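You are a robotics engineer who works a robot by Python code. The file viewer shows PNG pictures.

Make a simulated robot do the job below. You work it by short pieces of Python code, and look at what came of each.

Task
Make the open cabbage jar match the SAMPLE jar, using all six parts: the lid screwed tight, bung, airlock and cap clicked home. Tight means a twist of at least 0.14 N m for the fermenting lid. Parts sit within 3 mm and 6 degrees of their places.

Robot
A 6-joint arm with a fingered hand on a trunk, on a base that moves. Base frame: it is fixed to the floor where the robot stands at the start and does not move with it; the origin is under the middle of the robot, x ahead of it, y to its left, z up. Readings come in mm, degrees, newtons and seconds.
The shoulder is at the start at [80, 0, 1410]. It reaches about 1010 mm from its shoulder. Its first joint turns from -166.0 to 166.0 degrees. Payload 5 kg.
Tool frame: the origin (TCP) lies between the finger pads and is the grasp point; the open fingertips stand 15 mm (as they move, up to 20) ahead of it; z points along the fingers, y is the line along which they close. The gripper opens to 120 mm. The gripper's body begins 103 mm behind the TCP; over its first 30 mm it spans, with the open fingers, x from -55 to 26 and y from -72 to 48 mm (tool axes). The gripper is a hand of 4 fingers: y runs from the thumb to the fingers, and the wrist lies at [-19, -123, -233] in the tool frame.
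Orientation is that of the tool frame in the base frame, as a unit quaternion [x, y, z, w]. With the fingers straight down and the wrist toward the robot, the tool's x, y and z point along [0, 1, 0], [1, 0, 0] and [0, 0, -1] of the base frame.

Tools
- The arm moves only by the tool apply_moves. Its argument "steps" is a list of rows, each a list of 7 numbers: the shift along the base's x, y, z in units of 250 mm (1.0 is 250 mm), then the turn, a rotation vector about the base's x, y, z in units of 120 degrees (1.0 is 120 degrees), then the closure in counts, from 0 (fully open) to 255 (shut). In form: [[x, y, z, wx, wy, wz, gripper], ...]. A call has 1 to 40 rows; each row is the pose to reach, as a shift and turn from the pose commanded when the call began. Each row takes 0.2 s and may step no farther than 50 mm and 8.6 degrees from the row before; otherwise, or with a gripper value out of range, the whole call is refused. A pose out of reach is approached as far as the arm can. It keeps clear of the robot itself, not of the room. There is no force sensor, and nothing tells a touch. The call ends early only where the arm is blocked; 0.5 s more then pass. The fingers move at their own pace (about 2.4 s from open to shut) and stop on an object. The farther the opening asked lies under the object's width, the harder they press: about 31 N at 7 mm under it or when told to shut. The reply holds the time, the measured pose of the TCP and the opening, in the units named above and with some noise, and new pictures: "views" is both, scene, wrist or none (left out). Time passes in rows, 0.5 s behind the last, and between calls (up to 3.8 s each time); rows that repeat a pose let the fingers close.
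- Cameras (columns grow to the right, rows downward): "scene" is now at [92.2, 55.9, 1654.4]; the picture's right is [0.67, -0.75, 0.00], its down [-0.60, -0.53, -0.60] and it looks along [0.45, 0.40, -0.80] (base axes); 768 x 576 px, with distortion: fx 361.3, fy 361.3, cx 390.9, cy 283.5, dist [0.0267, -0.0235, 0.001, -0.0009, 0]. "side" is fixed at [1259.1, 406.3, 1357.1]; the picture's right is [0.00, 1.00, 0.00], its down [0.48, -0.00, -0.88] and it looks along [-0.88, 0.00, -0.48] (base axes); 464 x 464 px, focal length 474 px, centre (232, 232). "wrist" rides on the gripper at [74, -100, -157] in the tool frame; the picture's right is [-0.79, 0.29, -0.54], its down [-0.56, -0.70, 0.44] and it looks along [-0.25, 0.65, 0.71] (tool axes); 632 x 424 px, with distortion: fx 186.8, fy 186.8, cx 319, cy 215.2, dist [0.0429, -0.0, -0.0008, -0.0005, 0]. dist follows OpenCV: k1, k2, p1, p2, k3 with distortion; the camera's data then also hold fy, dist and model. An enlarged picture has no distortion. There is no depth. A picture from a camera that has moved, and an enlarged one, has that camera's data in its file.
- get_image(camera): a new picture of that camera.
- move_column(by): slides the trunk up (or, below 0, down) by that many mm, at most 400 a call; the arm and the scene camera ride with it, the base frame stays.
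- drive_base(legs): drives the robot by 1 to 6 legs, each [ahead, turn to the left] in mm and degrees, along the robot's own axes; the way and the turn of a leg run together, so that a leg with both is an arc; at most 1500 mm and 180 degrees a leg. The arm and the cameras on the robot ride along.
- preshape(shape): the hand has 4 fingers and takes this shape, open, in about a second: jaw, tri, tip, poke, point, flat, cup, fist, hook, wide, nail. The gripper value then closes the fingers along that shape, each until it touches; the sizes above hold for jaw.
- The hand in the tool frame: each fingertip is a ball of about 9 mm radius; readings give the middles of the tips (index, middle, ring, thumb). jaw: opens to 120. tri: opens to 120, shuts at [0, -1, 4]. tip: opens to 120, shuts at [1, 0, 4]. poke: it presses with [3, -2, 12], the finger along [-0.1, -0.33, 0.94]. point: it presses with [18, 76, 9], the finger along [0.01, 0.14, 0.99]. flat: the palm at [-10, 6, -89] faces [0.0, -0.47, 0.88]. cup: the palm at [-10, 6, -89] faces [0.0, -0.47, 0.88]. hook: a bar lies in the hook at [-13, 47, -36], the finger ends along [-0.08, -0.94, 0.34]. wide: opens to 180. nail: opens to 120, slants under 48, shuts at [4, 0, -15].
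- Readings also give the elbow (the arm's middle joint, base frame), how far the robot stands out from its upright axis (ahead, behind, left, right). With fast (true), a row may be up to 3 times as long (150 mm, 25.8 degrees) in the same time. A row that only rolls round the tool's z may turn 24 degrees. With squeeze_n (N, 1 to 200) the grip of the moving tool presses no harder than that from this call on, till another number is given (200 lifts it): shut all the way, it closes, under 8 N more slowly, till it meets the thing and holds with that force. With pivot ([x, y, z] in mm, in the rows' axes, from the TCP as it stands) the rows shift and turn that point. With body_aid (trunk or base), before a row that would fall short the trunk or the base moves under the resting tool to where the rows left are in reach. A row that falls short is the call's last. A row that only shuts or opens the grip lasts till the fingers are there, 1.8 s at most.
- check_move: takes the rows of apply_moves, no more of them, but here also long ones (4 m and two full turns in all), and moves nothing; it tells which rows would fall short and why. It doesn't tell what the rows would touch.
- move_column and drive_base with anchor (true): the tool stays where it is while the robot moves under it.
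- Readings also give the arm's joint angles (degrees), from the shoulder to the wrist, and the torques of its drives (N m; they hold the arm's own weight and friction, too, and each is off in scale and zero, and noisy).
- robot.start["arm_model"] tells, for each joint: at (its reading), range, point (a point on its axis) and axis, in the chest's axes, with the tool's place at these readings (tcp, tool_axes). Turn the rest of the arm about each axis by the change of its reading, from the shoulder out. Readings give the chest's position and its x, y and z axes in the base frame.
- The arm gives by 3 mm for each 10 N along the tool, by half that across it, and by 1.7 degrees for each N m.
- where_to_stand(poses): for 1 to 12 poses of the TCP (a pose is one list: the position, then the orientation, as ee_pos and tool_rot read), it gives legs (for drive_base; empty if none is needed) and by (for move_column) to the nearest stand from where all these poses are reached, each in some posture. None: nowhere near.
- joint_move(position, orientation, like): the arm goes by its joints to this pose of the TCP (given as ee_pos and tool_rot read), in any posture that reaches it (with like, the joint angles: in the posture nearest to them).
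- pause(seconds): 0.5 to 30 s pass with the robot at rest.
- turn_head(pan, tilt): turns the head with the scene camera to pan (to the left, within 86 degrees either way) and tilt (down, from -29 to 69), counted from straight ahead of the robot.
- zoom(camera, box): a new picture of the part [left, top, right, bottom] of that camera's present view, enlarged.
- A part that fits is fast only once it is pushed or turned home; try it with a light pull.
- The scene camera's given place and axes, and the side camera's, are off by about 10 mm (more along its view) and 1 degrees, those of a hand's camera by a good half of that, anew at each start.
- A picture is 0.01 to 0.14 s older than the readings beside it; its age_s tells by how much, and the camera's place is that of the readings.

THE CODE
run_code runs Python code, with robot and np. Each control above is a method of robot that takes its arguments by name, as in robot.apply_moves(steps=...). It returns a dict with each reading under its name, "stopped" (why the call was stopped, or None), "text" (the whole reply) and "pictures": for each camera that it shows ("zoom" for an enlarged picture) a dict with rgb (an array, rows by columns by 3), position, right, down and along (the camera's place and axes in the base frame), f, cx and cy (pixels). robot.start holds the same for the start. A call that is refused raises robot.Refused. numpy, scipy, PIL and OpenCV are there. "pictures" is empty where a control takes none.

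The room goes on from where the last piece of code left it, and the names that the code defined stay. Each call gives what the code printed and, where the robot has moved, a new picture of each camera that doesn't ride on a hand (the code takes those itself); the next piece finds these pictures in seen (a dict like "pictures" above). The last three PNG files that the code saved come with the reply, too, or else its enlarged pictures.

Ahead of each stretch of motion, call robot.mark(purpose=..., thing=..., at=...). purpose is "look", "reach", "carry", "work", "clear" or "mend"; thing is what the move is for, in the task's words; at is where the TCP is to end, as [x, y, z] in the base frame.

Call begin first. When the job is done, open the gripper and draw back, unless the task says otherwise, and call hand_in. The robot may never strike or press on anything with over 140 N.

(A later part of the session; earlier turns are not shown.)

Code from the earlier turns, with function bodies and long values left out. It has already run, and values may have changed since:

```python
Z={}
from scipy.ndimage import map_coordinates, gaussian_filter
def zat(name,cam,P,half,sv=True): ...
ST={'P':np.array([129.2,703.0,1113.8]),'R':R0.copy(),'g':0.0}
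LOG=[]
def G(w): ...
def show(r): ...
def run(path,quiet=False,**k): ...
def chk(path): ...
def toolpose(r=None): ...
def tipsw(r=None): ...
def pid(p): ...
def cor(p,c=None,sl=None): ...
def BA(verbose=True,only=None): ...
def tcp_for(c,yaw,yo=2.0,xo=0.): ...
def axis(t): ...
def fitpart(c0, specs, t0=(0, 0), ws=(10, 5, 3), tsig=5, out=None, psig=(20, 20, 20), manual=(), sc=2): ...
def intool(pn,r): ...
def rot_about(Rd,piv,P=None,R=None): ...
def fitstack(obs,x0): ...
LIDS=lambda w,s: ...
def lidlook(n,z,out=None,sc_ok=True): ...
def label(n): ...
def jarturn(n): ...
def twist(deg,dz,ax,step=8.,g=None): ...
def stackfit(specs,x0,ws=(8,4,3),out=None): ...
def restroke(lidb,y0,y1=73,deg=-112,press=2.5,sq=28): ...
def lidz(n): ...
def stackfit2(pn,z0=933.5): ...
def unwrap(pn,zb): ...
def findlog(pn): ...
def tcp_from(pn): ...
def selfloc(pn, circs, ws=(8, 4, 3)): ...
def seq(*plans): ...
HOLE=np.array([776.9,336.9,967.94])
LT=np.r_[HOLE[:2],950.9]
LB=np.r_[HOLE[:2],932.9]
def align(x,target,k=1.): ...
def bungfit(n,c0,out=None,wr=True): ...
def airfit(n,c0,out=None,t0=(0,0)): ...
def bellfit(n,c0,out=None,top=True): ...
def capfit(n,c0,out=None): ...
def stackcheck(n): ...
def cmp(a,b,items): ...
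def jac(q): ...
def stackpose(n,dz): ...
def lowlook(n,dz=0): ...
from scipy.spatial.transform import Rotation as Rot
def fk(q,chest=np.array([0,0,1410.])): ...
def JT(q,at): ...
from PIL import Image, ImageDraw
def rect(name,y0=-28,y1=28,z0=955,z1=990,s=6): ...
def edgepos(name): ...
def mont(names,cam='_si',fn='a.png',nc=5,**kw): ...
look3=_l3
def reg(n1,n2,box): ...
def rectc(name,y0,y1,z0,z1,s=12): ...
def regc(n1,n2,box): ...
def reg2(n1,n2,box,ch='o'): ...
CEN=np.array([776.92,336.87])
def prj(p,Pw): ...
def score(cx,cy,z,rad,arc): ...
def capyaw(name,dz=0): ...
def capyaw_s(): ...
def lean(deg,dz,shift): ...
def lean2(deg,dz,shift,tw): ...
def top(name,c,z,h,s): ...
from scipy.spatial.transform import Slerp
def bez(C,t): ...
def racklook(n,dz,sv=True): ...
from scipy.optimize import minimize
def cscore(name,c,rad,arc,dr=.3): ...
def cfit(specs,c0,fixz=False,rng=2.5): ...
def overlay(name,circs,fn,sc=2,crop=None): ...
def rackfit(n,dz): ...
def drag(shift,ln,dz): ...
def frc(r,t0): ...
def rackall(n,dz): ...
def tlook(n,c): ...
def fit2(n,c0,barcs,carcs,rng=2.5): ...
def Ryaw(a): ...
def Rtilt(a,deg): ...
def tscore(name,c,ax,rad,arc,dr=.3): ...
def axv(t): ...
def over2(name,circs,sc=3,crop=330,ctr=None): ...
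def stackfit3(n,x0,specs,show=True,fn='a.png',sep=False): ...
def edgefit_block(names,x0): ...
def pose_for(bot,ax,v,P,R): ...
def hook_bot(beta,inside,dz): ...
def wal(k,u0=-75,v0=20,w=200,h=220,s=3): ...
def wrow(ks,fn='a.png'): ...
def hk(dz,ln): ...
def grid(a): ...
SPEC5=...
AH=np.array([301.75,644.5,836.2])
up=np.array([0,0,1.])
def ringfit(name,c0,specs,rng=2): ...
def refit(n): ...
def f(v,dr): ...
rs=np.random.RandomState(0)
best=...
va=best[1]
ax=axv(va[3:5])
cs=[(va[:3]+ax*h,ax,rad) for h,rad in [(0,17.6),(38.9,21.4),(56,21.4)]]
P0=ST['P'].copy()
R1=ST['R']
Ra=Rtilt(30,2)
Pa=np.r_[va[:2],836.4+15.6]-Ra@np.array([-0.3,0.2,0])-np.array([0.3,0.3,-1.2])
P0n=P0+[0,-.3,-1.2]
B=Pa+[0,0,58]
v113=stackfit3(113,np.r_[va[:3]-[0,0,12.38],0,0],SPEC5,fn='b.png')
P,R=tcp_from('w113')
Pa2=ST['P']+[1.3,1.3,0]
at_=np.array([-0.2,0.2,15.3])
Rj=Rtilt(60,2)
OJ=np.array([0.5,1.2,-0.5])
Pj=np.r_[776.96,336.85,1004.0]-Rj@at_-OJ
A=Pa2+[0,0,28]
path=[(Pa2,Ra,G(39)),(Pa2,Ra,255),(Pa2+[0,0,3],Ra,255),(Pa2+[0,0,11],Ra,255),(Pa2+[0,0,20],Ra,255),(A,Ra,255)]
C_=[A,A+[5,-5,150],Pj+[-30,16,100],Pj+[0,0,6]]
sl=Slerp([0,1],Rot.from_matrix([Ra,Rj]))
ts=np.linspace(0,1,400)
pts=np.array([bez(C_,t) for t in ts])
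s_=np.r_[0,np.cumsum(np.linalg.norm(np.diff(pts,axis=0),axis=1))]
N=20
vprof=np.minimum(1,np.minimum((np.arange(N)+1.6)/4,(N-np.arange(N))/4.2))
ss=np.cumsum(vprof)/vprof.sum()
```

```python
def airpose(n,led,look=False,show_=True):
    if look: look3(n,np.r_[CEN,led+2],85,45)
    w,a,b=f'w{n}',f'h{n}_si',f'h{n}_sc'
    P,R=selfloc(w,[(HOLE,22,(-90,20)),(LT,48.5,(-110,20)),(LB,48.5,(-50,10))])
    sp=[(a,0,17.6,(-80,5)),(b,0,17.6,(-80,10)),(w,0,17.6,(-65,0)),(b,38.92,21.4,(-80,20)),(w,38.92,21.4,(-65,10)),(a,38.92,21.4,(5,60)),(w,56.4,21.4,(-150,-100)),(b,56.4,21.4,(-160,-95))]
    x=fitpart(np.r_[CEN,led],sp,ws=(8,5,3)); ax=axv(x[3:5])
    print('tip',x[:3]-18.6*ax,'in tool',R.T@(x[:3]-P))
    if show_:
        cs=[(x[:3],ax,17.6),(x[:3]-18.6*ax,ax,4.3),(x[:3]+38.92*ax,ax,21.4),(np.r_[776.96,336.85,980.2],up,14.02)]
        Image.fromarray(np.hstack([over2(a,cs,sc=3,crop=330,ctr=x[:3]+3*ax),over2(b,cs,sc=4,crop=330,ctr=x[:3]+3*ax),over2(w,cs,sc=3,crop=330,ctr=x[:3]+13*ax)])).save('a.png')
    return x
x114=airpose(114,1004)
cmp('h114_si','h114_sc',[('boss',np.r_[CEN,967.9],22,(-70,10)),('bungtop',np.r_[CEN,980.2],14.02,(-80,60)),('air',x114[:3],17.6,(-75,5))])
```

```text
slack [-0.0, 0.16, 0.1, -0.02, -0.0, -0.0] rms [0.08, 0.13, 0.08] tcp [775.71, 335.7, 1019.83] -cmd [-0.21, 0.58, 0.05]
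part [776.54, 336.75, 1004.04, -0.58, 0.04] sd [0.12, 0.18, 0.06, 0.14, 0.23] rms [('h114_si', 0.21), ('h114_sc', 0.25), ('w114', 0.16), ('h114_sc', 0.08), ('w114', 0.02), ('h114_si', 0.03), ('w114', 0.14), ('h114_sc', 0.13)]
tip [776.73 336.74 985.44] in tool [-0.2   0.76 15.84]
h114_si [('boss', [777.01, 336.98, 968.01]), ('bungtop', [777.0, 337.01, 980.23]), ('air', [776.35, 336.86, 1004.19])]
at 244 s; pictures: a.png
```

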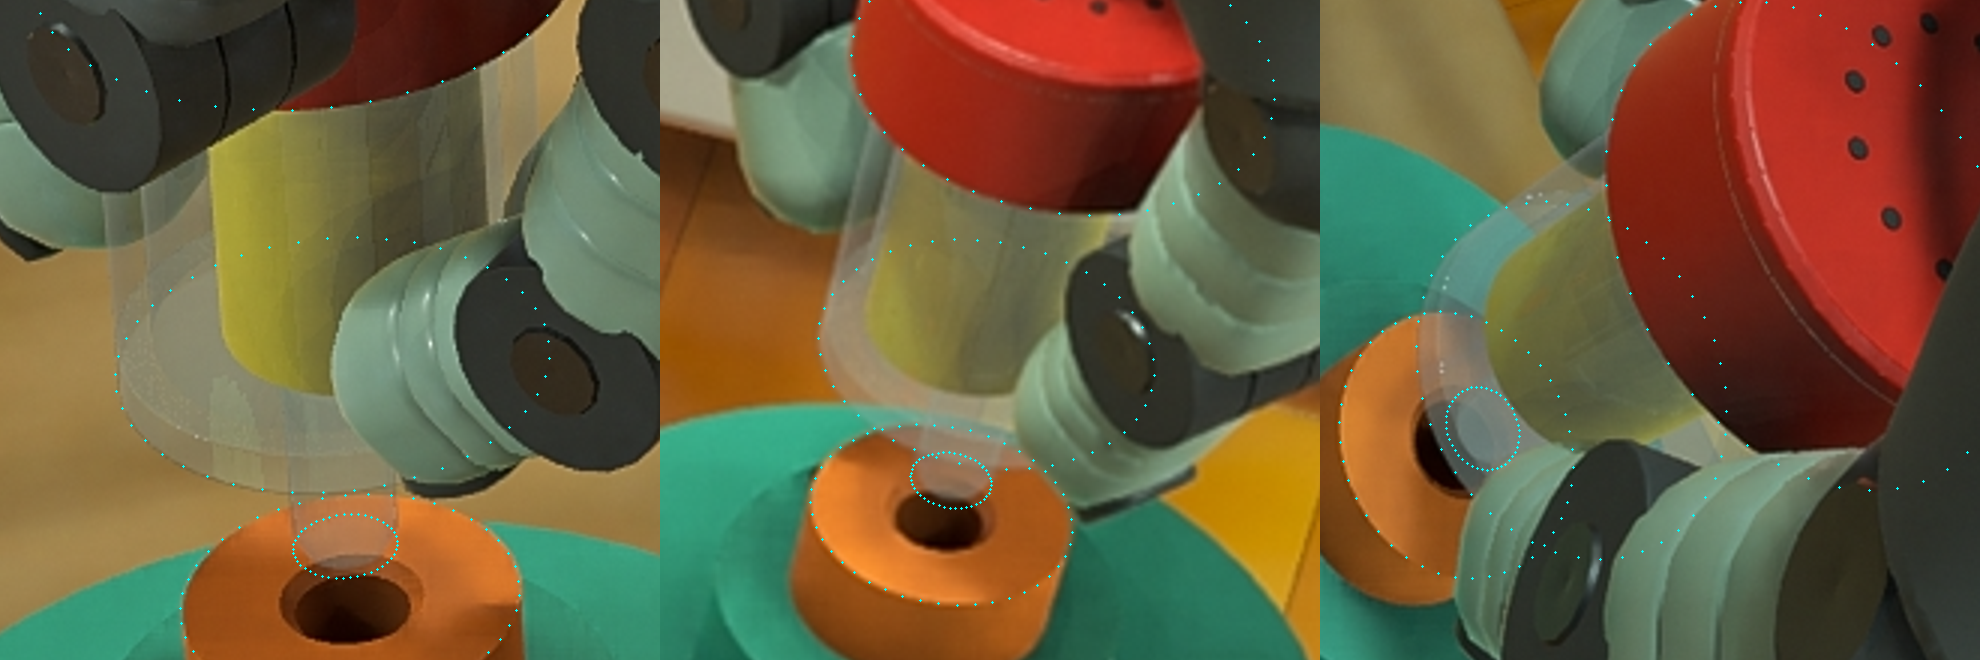

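```python
P1,R1=align(x114,np.r_[777.0,336.9,984.5],k=1.)
robot.mark(purpose='mend',thing='airlock',at=[float(x) for x in P1])
r=run([(P1+[0,0,16],R1,255),(P1+[0,0,12],R1,255),(P1+[0,0,7],R1,255),(P1+[0,0,2.5],R1,255),(P1,R1,255)],squeeze_n=22)
t0_=np.array(r['joint torques'])
x115=airpose(115,984.5,look=True)
print(edgepos('h115_si'))
```

```text
t 245.9 stop None pos [775.9, 335.8, 999.4] err [-0.6, 0.5, -0.9] rerr [0.14, 0.02, 0.1] w 26.2
  tips [[11.0, 22.1, 4.1], [-11.6, 21.0, 3.9], [-33.0, -4.9, -77.3], [1.2, -22.1, 2.6]] q [-18.1, 51.9, 0.0, 51.2, 26.2, -74.2, -42.5] tq [-1.75, 35.59, 2.15, 8.9, 0.87, 1.52, 0.14]
slack [-0.29, -0.75, 0.97, 0.12, -0.02, 0.0] rms [0.04, 0.13, 0.08] tcp [776.42, 336.12, 999.27] -cmd [-0.12, 0.87, -0.98]
part [777.04, 337.18, 983.46, 0.15, 0.17] sd [0.11, 0.17, 0.06, 0.13, 0.22] rms [('h115_si', 0.12), ('h115_sc', 0.06), ('w115', 0.05), ('h115_sc', 0.09), ('w115', 0.04), ('h115_si', 0.04), ('w115', 0.07), ('h115_sc', 0.1)]
tip [776.99 337.13 964.86] in tool [-0.15  0.72 15.84]
[-14.21  14.13  -0.04 956.48 -22.32]
at 246 s; pictures: scene, side, h115_si.png, h115_sc.png, a.png
```

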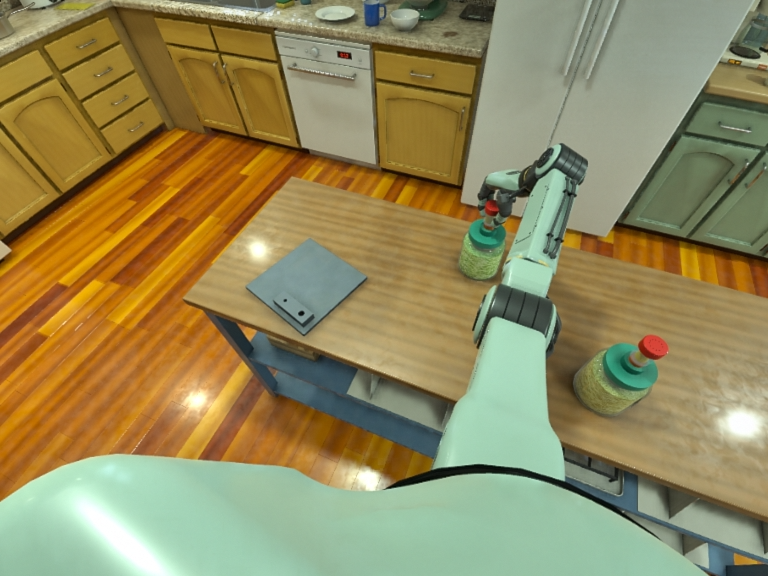

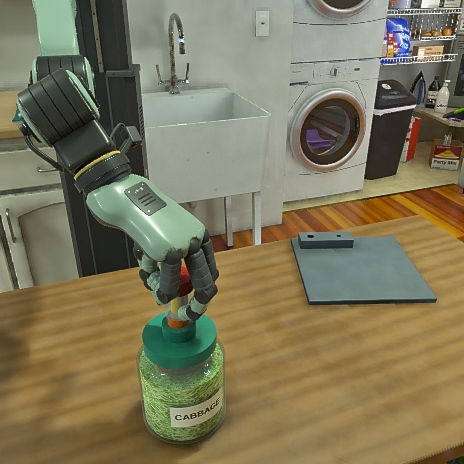

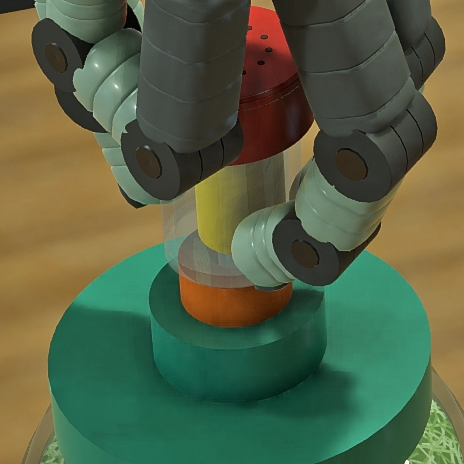

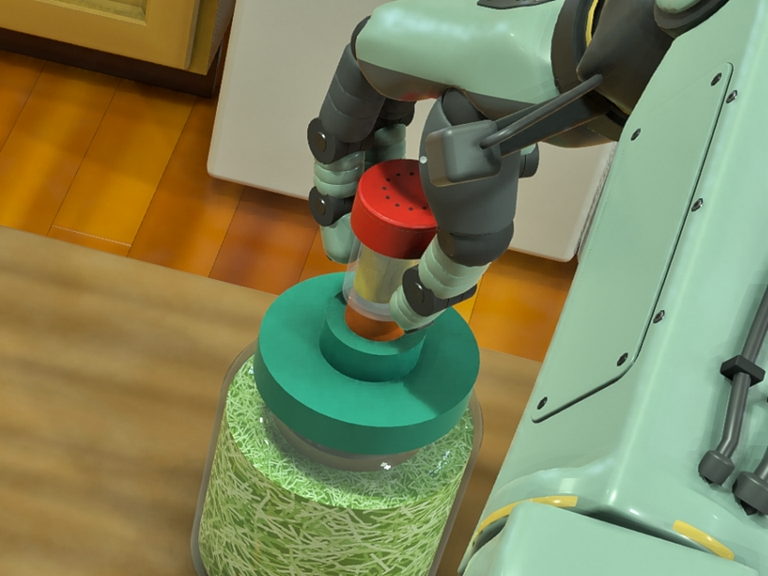

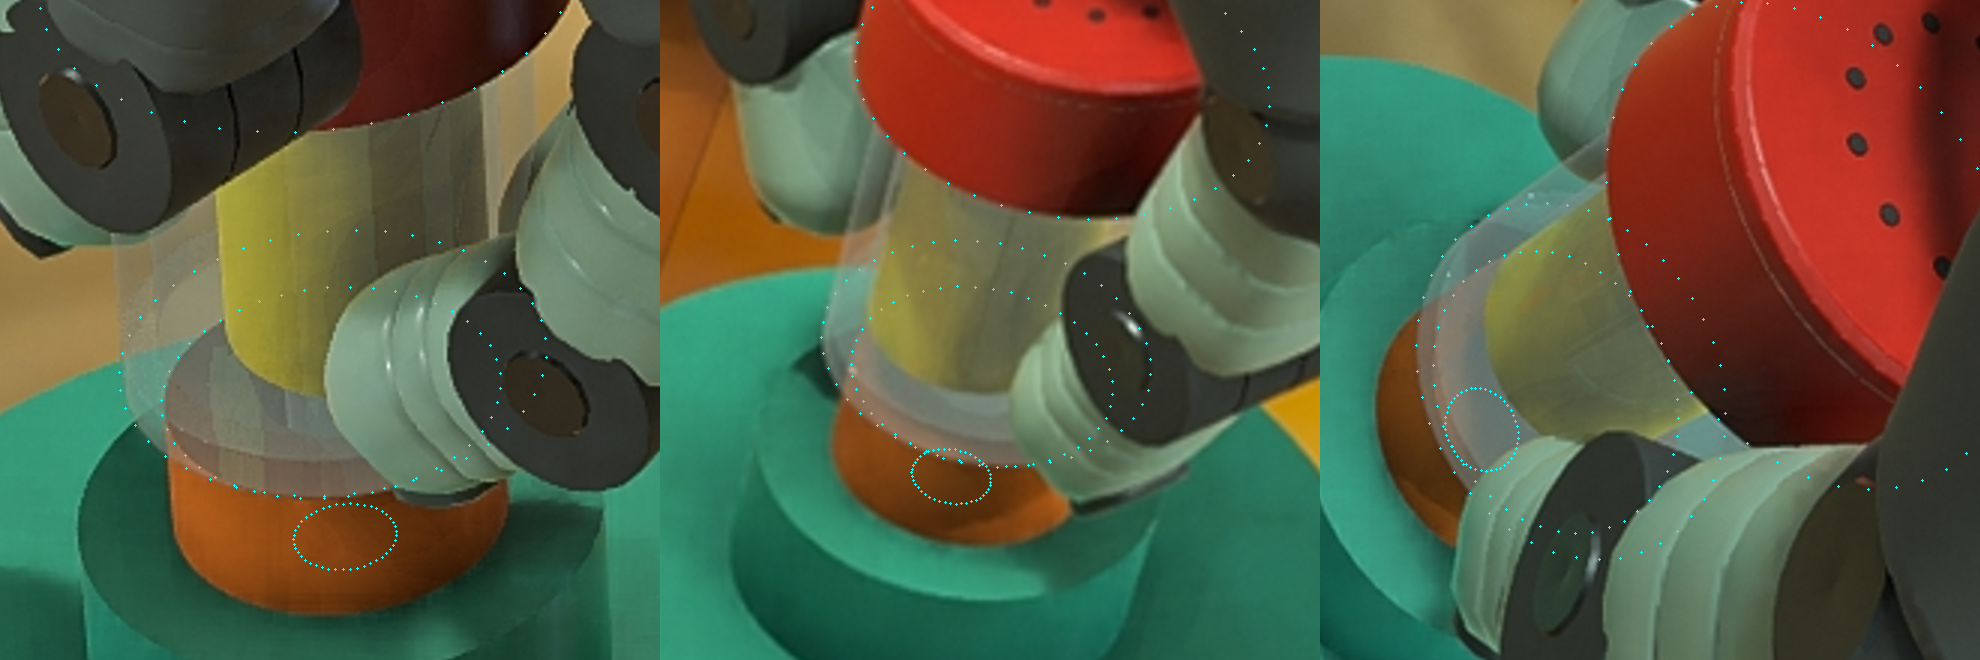

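```python
R1=ST['R']; P1=ST['P']+[0,-0.3,0]; Pp=P1+[0,0,-9.6]
robot.mark(purpose='mend',thing='airlock',at=[float(x) for x in Pp])
r=run([(P1+[0,0,-2],R1,255),(P1+[0,0,-5],R1,255),(P1+[0,0,-8],R1,255),(Pp,R1,255),(Pp,R1,255)])
print('force',frc(r,t0_))
x116=airpose(116,980.6,look=True)
print(edgepos('h116_si'))
```

```text
t 247.0 stop None pos [776.4, 335.4, 995.9] err [-0.1, 0.4, 5.2] rerr [0.28, -0.37, 0.21] w 25.8
  tips [[11.4, 20.7, 4.4], [-11.5, 22.0, 3.4], [-33.0, -4.9, -77.3], [1.2, -22.1, 2.6]] q [-18.0, 51.7, 0.0, 50.7, 26.4, -73.3, -42.9] tq [-1.31, 29.02, 2.16, 5.29, -0.24, 0.95, 0.05]
force [-0.61  0.29  8.79]
slack [0.02, -0.48, 0.96, 0.08, 0.03, -0.02] rms [0.05, 0.13, 0.12] tcp [776.27, 335.77, 995.61] -cmd [-0.27, 0.81, 4.96]
part [776.95, 336.77, 980.57, 0.23, 0.07] sd [0.11, 0.17, 0.06, 0.14, 0.23] rms [('h116_si', 0.12), ('h116_sc', 0.08), ('w116', 0.04), ('h116_sc', 0.11), ('w116', 0.05), ('h116_si', 0.04), ('w116', 0.16), ('h116_sc', 0.12)]
tip [776.88 336.75 961.97] in tool [-0.2   0.63 15.07]
[-14.21  15.81   0.8  956.39 -22.36]
at 247 s; pictures: scene, side, h116_si.png, h116_sc.png, a.png
```

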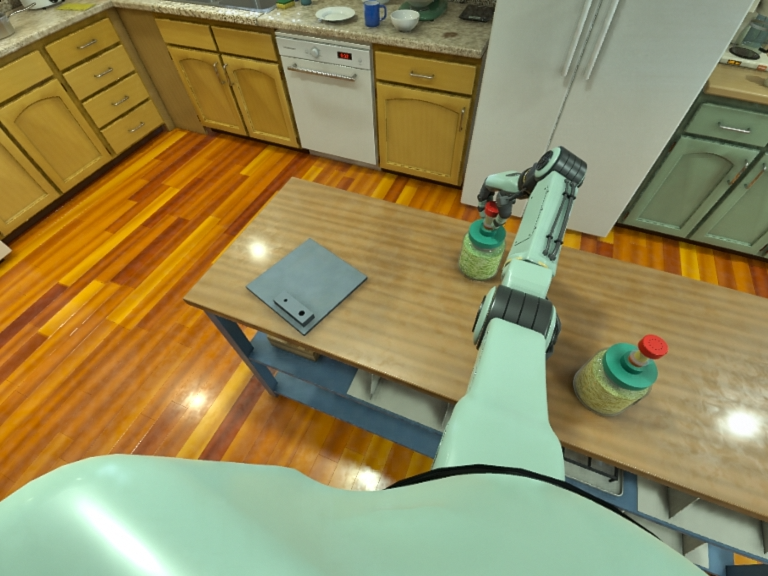

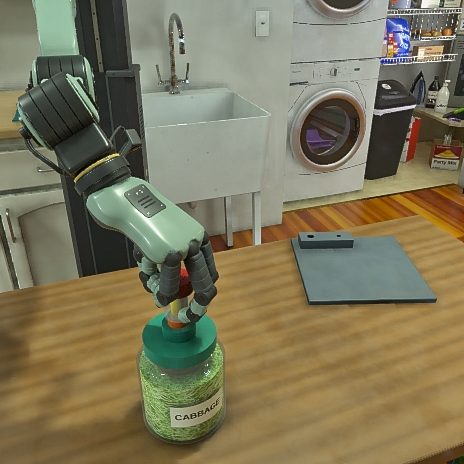

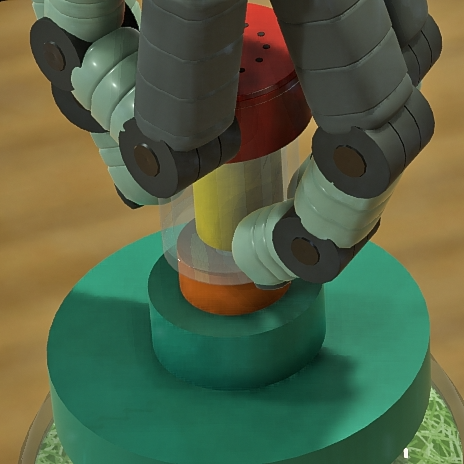

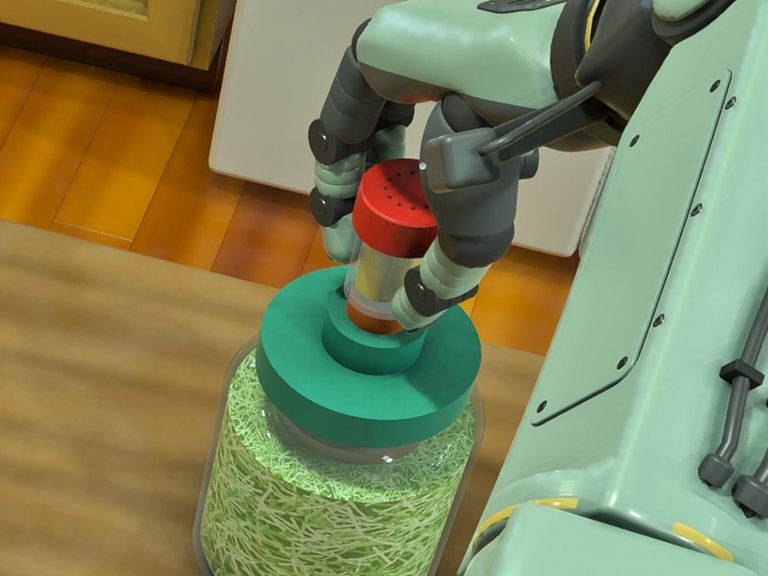

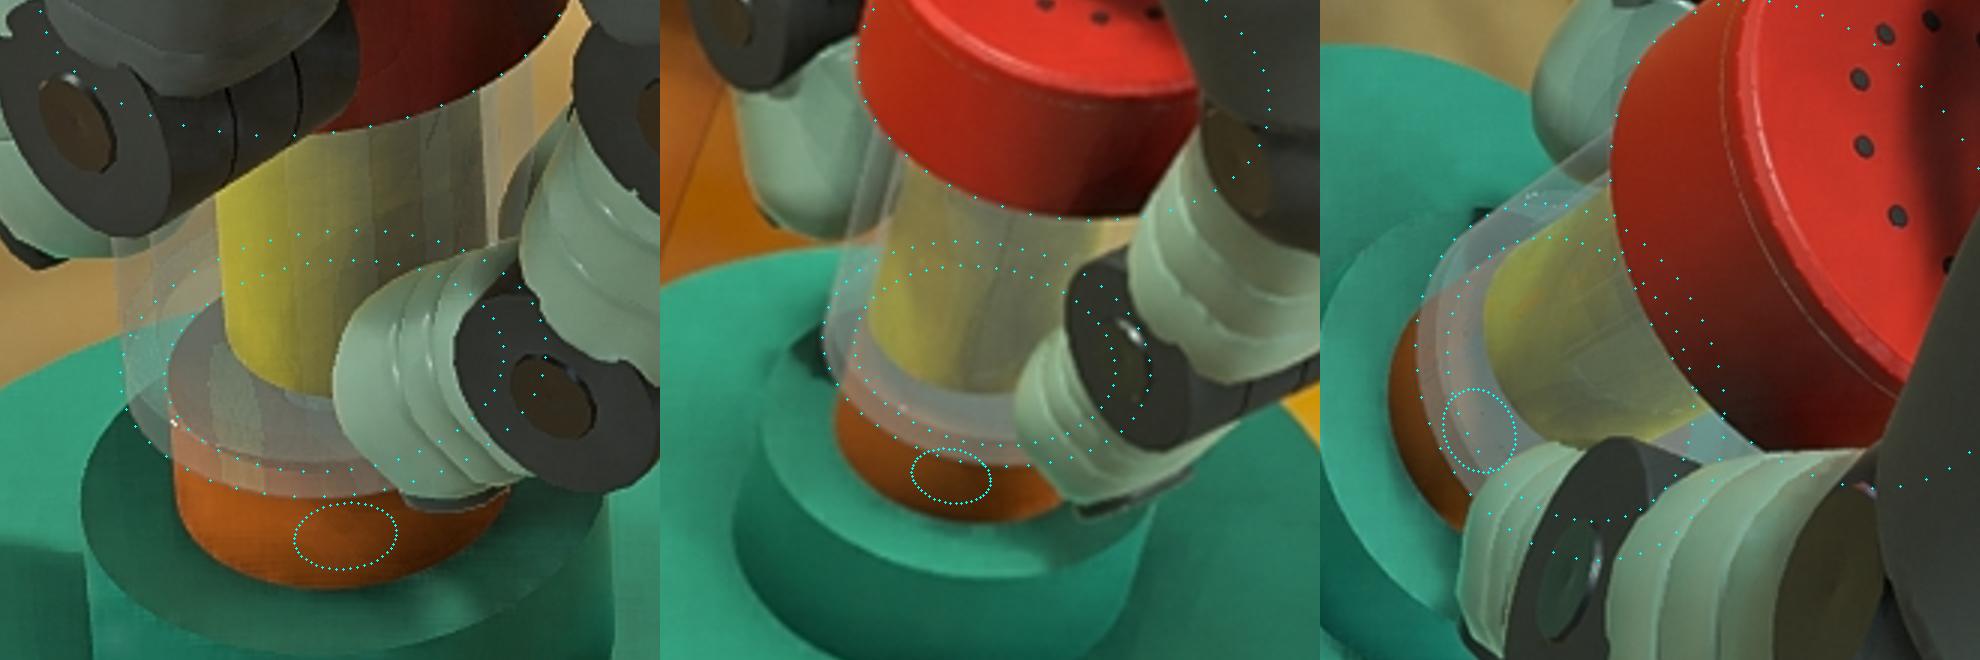

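```python
Pq=ST['P'].copy(); Pq[2]=998.1; Pq[1]+=0.3
robot.mark(purpose='mend',thing='airlock',at=[float(x) for x in Pq])
r=run([(Pq+[0,0,-4.2],R1,255),(Pq+[0,0,-1.8],R1,255),(Pq+[0,0,-.6],R1,255),(Pq,R1,255)])
print('force',frc(r,t0_))
x117=airpose(117,980.6,look=True)
print(edgepos('h117_si'))
```

```text
t 248.0 stop None pos [776.2, 336.1, 997.7] err [-0.3, 0.8, -0.4] rerr [0.17, 0.13, 0.1] w 25.7
  tips [[11.4, 20.7, 4.4], [-12.1, 21.6, 3.7], [-33.0, -4.9, -77.3], [0.0, -22.2, 2.1]] q [-18.0, 51.7, 0.0, 51.1, 26.3, -74.0, -42.7] tq [0.49, 37.22, 2.31, 8.94, 0.44, 1.73, 0.08]
force [-0.89  2.16 -1.2 ]
slack [1.44, -0.02, -0.04, -0.0, 0.08, -0.01] rms [0.05, 0.12, 0.1] tcp [776.08, 335.85, 996.1] -cmd [-0.46, 0.59, -2.0]
part [776.9, 336.75, 980.57, 0.19, 0.02] sd [0.11, 0.17, 0.06, 0.14, 0.23] rms [('h117_si', 0.12), ('h117_sc', 0.09), ('w117', 0.04), ('h117_sc', 0.12), ('w117', 0.06), ('h117_si', 0.04), ('w117', 0.18), ('h117_sc', 0.11)]
tip [776.84 336.74 961.97] in tool [-0.41  0.69 15.56]
[-14.25  15.43   0.59 956.43 -22.4 ]
at 248 s; pictures: scene, side, h117_si.png, h117_sc.png, a.png
```

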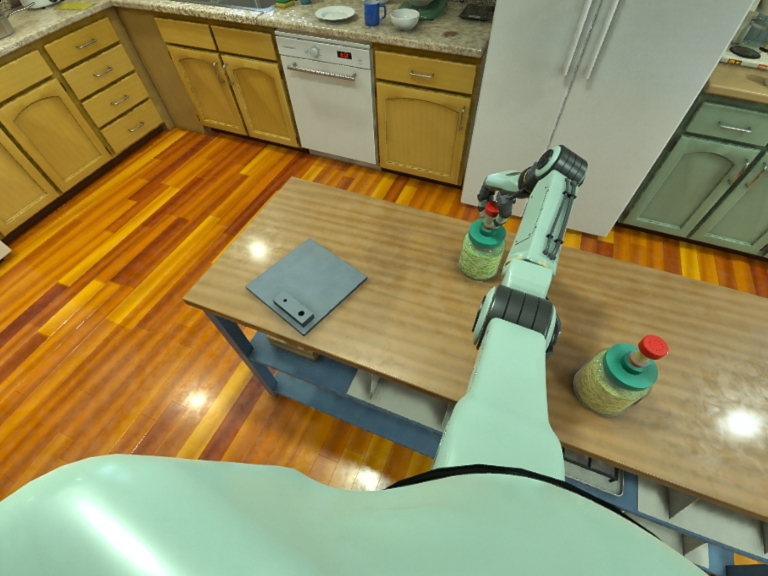

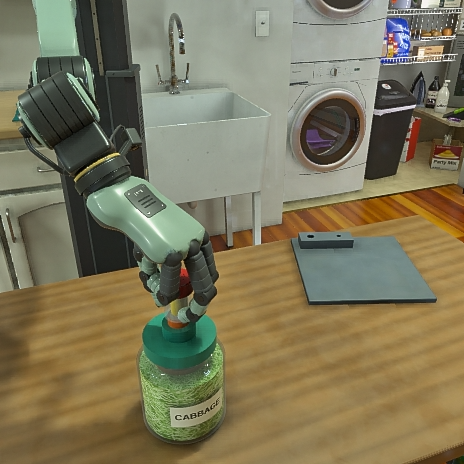

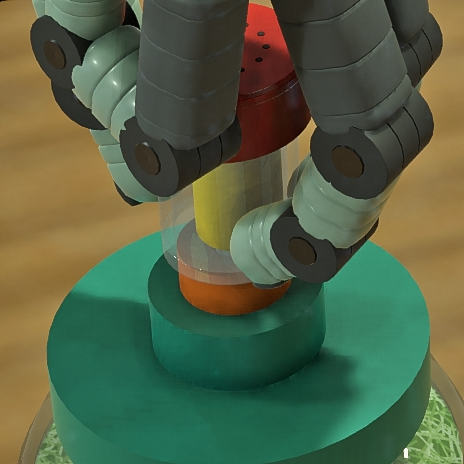

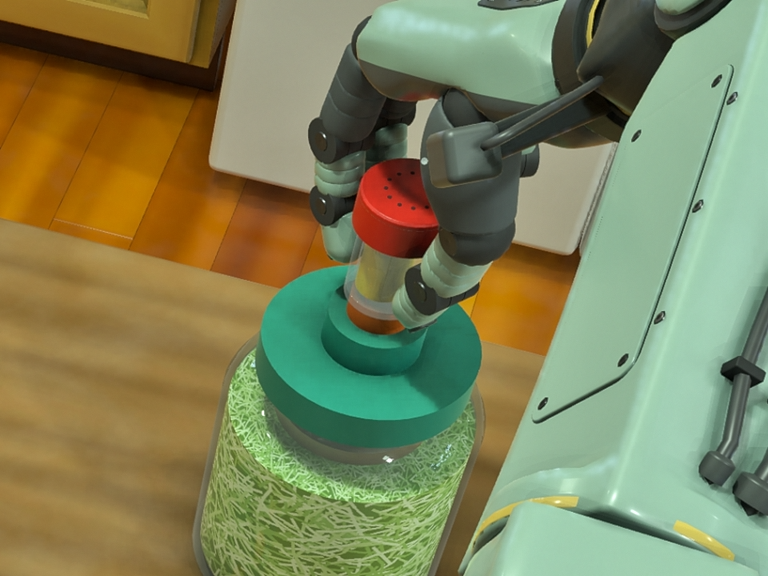

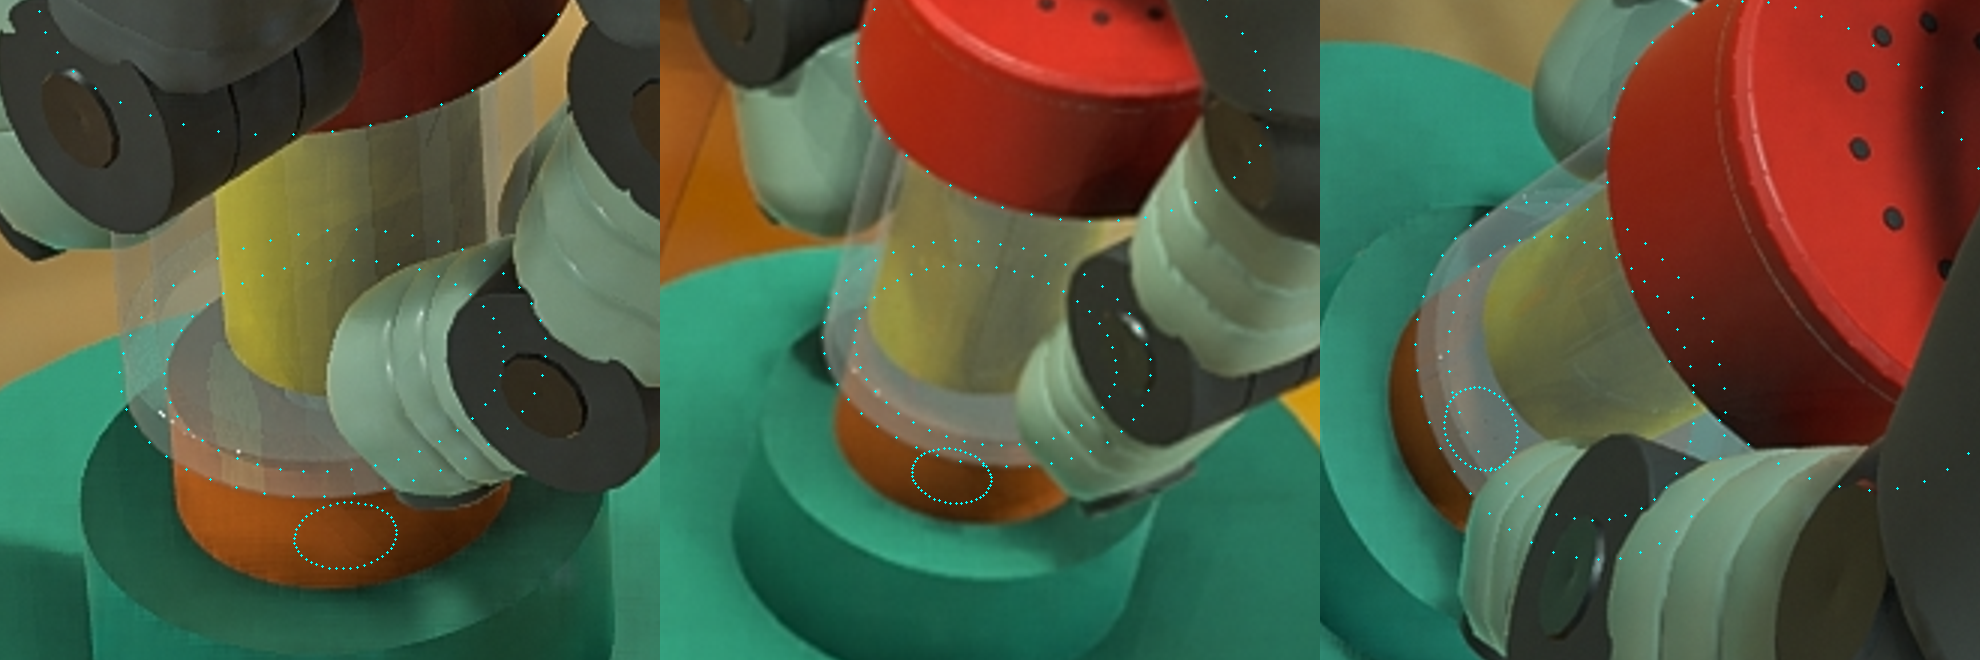

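```python
Pn=ST['P']+[0,-0.1,-1.3]; R1=ST['R']
Pe=np.array([660.,270.,1130.]); Re=Rtilt(45,2)
robot.mark(purpose='clear',thing='airlock',at=[float(x) for x in Pe])
path=[(Pn,R1,255),(Pn,R1,G(33)),(Pn,R1,G(44)),(Pn+[0,0,1],R1,G(54)),(Pn+[0,0,5],R1,G(64)),(Pn+[0,0,18],R1,G(64)),(Pn+[0,0,40],R1,G(64)),(Pn+[0,0,68],R1,G(64))]
A=Pn+[0,0,68]; C_=[A,A+[0,0,50],Pe+[50,28,0],Pe]
sl=Slerp([0,1],Rot.from_matrix([R1,Re]))
for t in [.19,.39,.58,.75,.88,.96,1]:
    path.append((bez(C_,t),sl(max(0,(t-.19)/.81)).as_matrix(),G(64)))
print(np.round(np.linalg.norm(np.diff([p_[0] for p_ in path],axis=0),axis=1),1))
chk(path)
r=run(path,squeeze_n=8)
zat('h118_si','side',np.r_[CEN,990],45,False); zat('h118_sc','scene',np.r_[CEN,990],45,False)
print(edgepos('h118_si'))
Image.fromarray(Z['h118_si']['rgb']).resize((800,800),Image.BICUBIC).save('a.png'); Image.fromarray(Z['h118_sc']['rgb']).save('b.png')
```

```text
[ 0.   0.   1.   4.  13.  22.  28.  26.  28.7 31.6 30.8 23.9 14.3  7. ]
every row is in reach
fingertips at the last pose, as now bent (base frame): [[667.0, 294.0, 1127.0], [684.0, 277.0, 1127.0], [678.0, 241.0, 1207.0], [645.0, 255.0, 1126.0]]
t 252.5 stop None pos [660.8, 270.0, 1129.5] err [0.8, 0.0, -0.5] rerr [0.12, 0.03, 0.08] w 61.8
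  tips [[11.0, 40.9, 5.4], [-11.3, 41.3, 4.5], [-32.3, -7.6, -65.2], [0.1, -41.7, 2.8]] q [-18.1, 38.6, 0.0, 102.7, 17.1, -104.7, -17.0] tq [-1.64, 29.16, 2.18, 6.17, 0.26, 1.66, 0.12]
[-14.18  14.13  -0.03 956.44 -22.34]
at 252 s; pictures: scene, side, a.png, b.png
```

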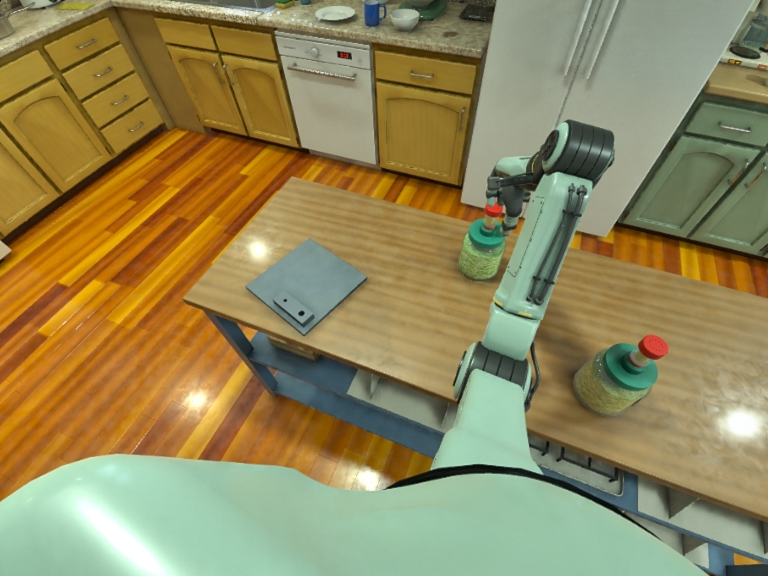

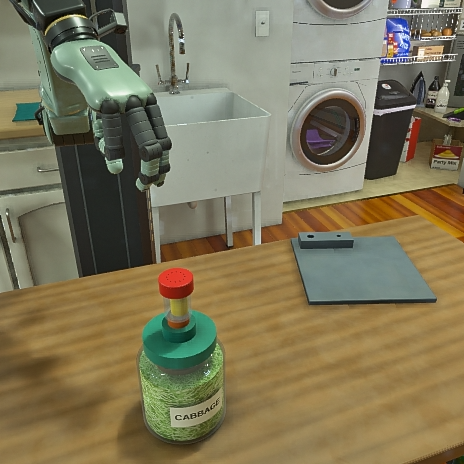

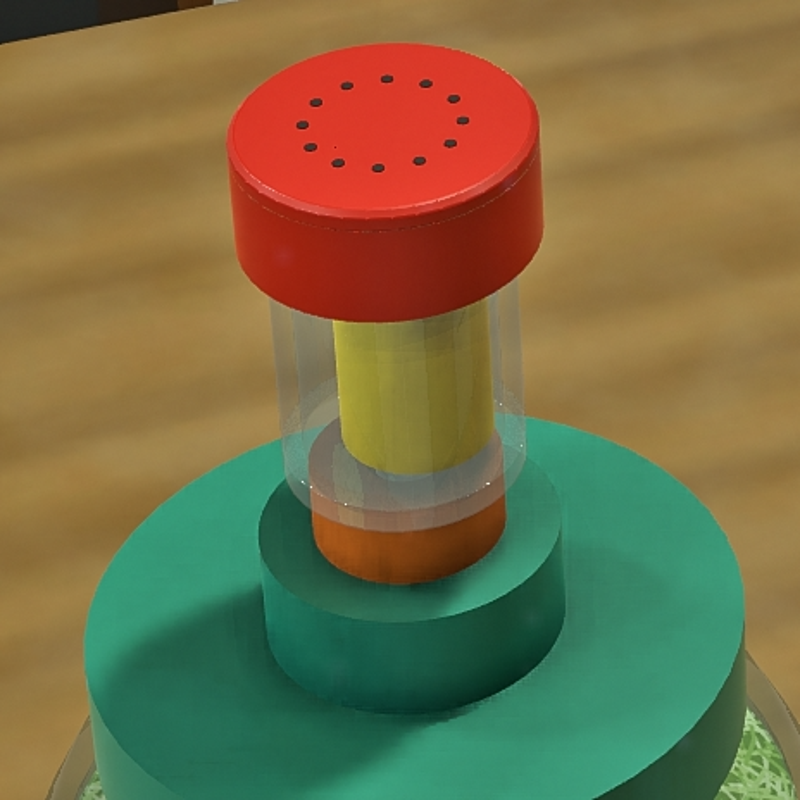

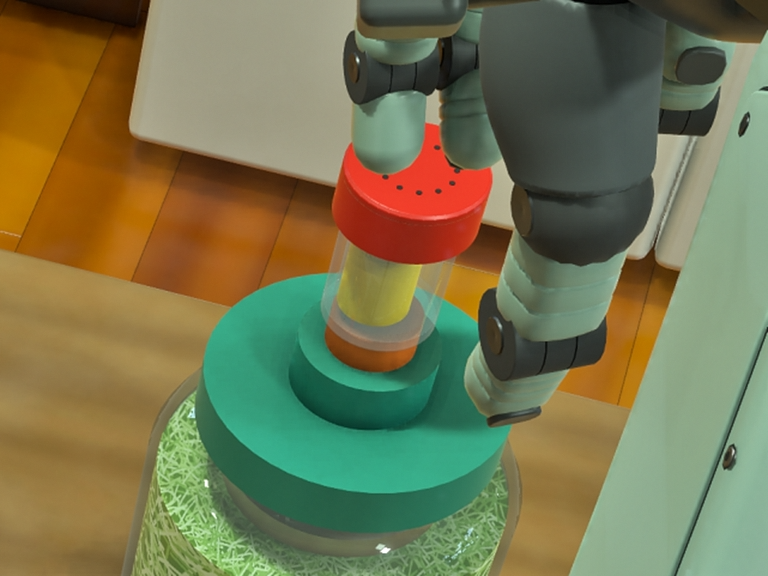

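```python
a,b='h118_si','h118_sc'
items=[('lid top',np.r_[CEN,950.9],48.5,(-70,30)),('boss',np.r_[CEN,967.9],22,(-70,50)),('bung',np.r_[CEN,968.25],14.02,(-70,70)),('air',np.r_[CEN,980.6],17.6,(-70,70)),('cap',np.r_[CEN,1019.5],21.4,(-70,70))]
cmp(a,b,items)
for rad in [11.0,11.3,11.6]:
    cbell=cfit([(a,rad,(-70,70)),(b,rad,(-70,70))],np.r_[CEN+[0,.6],984.3]); print('bell',rad,cbell,cscore(a,cbell,rad,(-70,70))+cscore(b,cbell,rad,(-70,70)))
# bell's flanks for its lean
im=rect(a,y0=-25,y1=25,z0=950,z1=1045,s=9); Image.fromarray(im).save('a.png')
zat('smp_sc','scene',np.array([649,-91,960.]),70,False); zat('jar_si','side',np.r_[CEN,920],110,False)
Image.fromarray(Z['smp_sc']['rgb']).save('b.png'); Image.fromarray(Z['jar_si']['rgb']).resize((800,800),Image.BICUBIC).save('c.png')
```

```text
h118_si [('lid top', [777.03, 337.09, 950.91]), ('boss', [776.99, 337.04, 967.97]), ('bung', [776.99, 337.0, 968.22]), ('air', [776.99, 337.06, 980.62]), ('cap', [776.94, 337.07, 1019.56])]
bell 11.0 [775.64 338.93 984.45] 51.48166826452876
bell 11.3 [775.65 338.98 984.81] 50.98440656289464
bell 11.6 [775.65 339.06 985.09] 49.41545012193818
at 252 s; pictures: a.png, b.png, c.png
```

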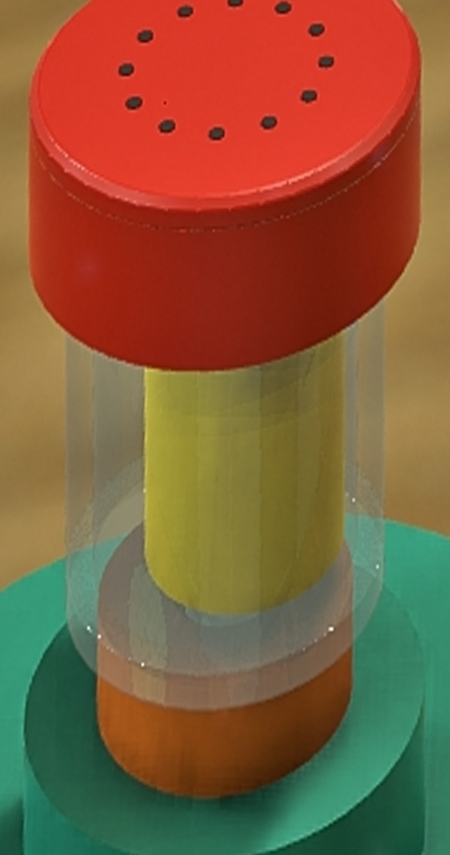

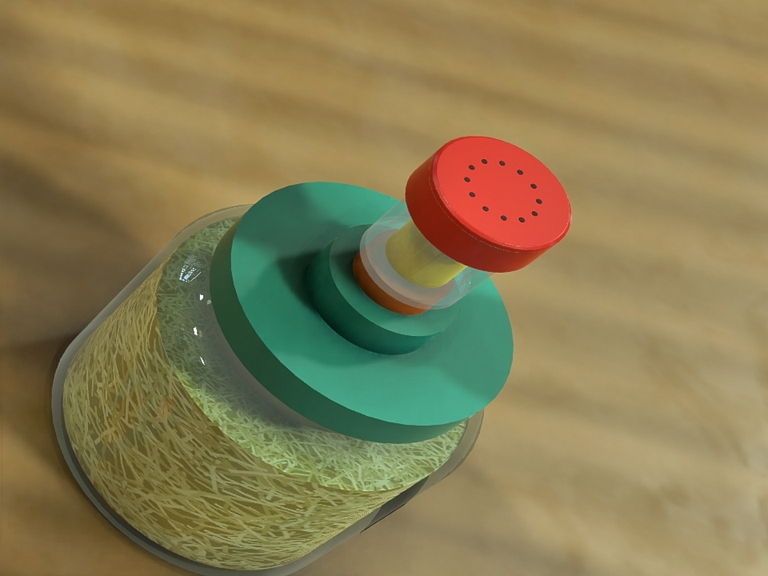

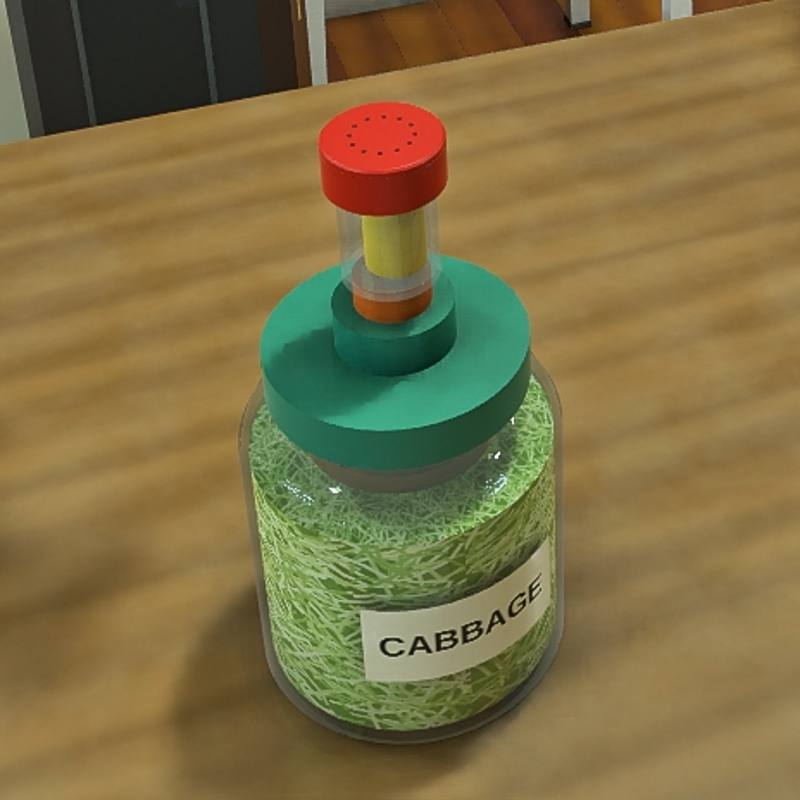

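```python
res=[]
for k in range(3):
    a,b,w=f'bl{k}_si',f'bl{k}_sc',f'bl{k}_w'
    zat(a,'side',np.r_[CEN,995],38,False); zat(b,'scene',np.r_[CEN,995],40,False); zat(w,'wrist',np.r_[CEN,995],50,False)
    def fitc(c0,rad,arc=(-75,75)):
        x=np.array(c0,float)
        f=lambda v,dr:-(cscore(a,v[:3],rad,arc,dr)+cscore(b,v[:3],rad,arc,dr))
        for dr,st in [(.5,.4),(.25,.15)]:
            x=minimize(f,x,args=(dr,),method='Nelder-Mead',options=dict(initial_simplex=x+np.vstack([np.zeros(3),st*np.eye(3)]),xatol=.005,fatol=.005)).x
        return x
    ca=fitc([776.99,337.06,980.6],17.6); cc=fitc([776.95,337.05,1019.55],21.4); cb_=fitc([775.65,338.95,984.45],11.05)
    print(ca,cc,cb_,'off',cb_[:2]-ca[:2],np.linalg.norm(cb_[:2]-ca[:2]))
# flanks of the bell in the side picture, at two heights
s=20; im=gaussian_filter(rect(a,y0=-25,y1=25,z0=975,z1=1010,s=s).astype(float),(2,1,0)); ye=(im[...,0]+im[...,1])/2-im[...,2]
for z in [1003,998,993,988]:
    pr=np.gradient(ye[int((1010-z)*s)-15:int((1010-z)*s)+15].mean(0)); i0=int((25-11)*s); l=i0+np.argmax(pr[i0:i0+4*s]); i1=int((25+11)*s); r_=i1+np.argmin(pr[i1:i1+4*s])
    print(z,l/s-25,r_/s-25,(l+r_)/2/s-25)
cs=[(cb_,up,11.05),(ca,up,17.6),(cc,up,21.4)]
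Image.fromarray(np.hstack([over2(a,cs,sc=2,crop=300,ctr=cb_+[0,0,10]),over2(b,cs,sc=2,crop=300,ctr=cb_+[0,0,10]),over2(w,cs,sc=2,crop=300,ctr=cb_+[0,0,10])])).save('a.png')
jarturn(118)
```

```text
[777.02 337.06 980.59] [ 776.96  337.08 1019.52] [775.64 338.96 984.45] off [-1.38  1.9 ] 2.3477049370001746
[777.02 337.07 980.59] [ 776.96  337.08 1019.52] [775.64 338.96 984.45] off [-1.38  1.9 ] 2.3441885494794366
[777.02 337.06 980.59] [ 776.96  337.08 1019.52] [775.64 338.96 984.45] off [-1.37  1.9 ] 2.341559060526552
1003 -8.95 13.25 2.1499999999999986
998 -9.0 13.25 2.125
993 -8.95 13.299999999999997 2.1750000000000007
988 -9.0 13.299999999999997 2.1499999999999986
jar turned (ccw +) 0.0 match 1.0
at 252 s; pictures: a.png
```

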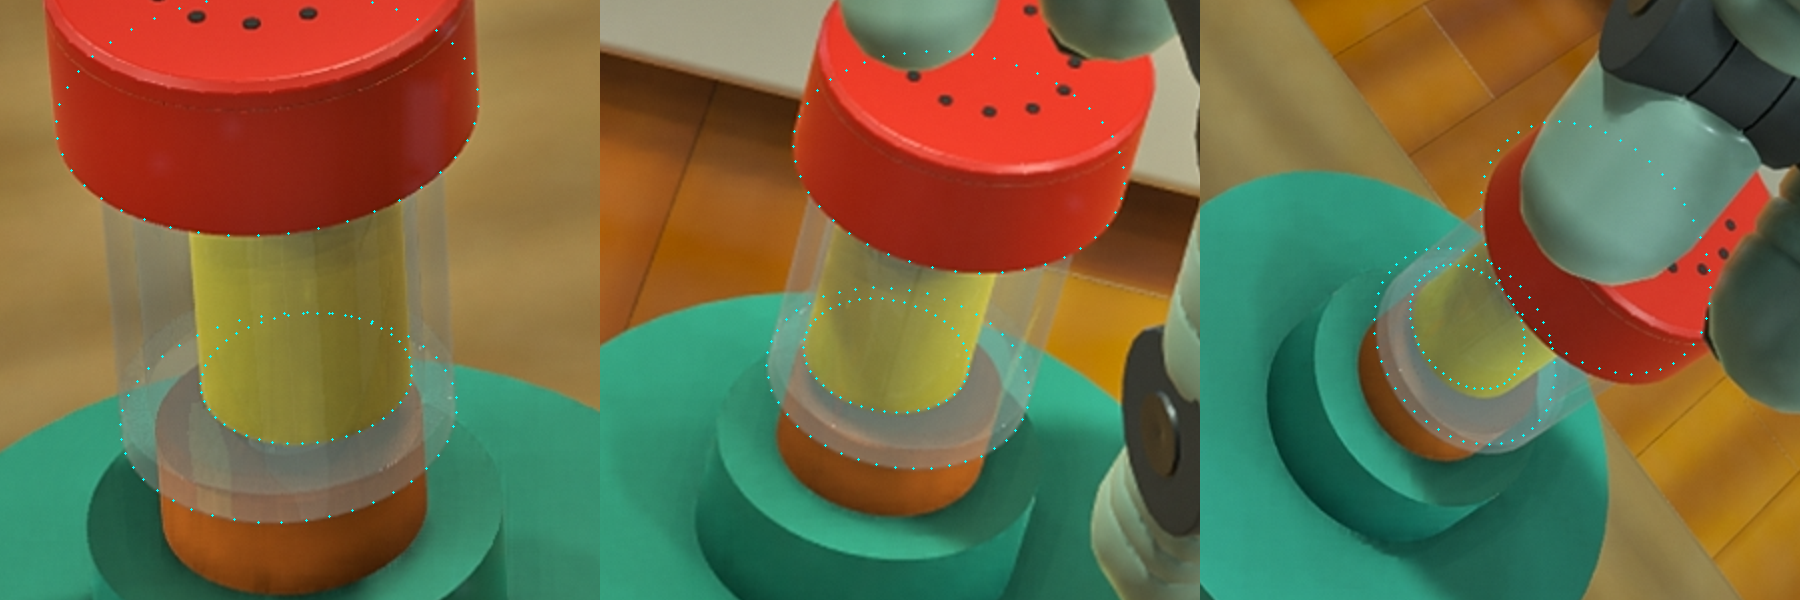

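Request:
hand_in()

```text
Handed in.
```

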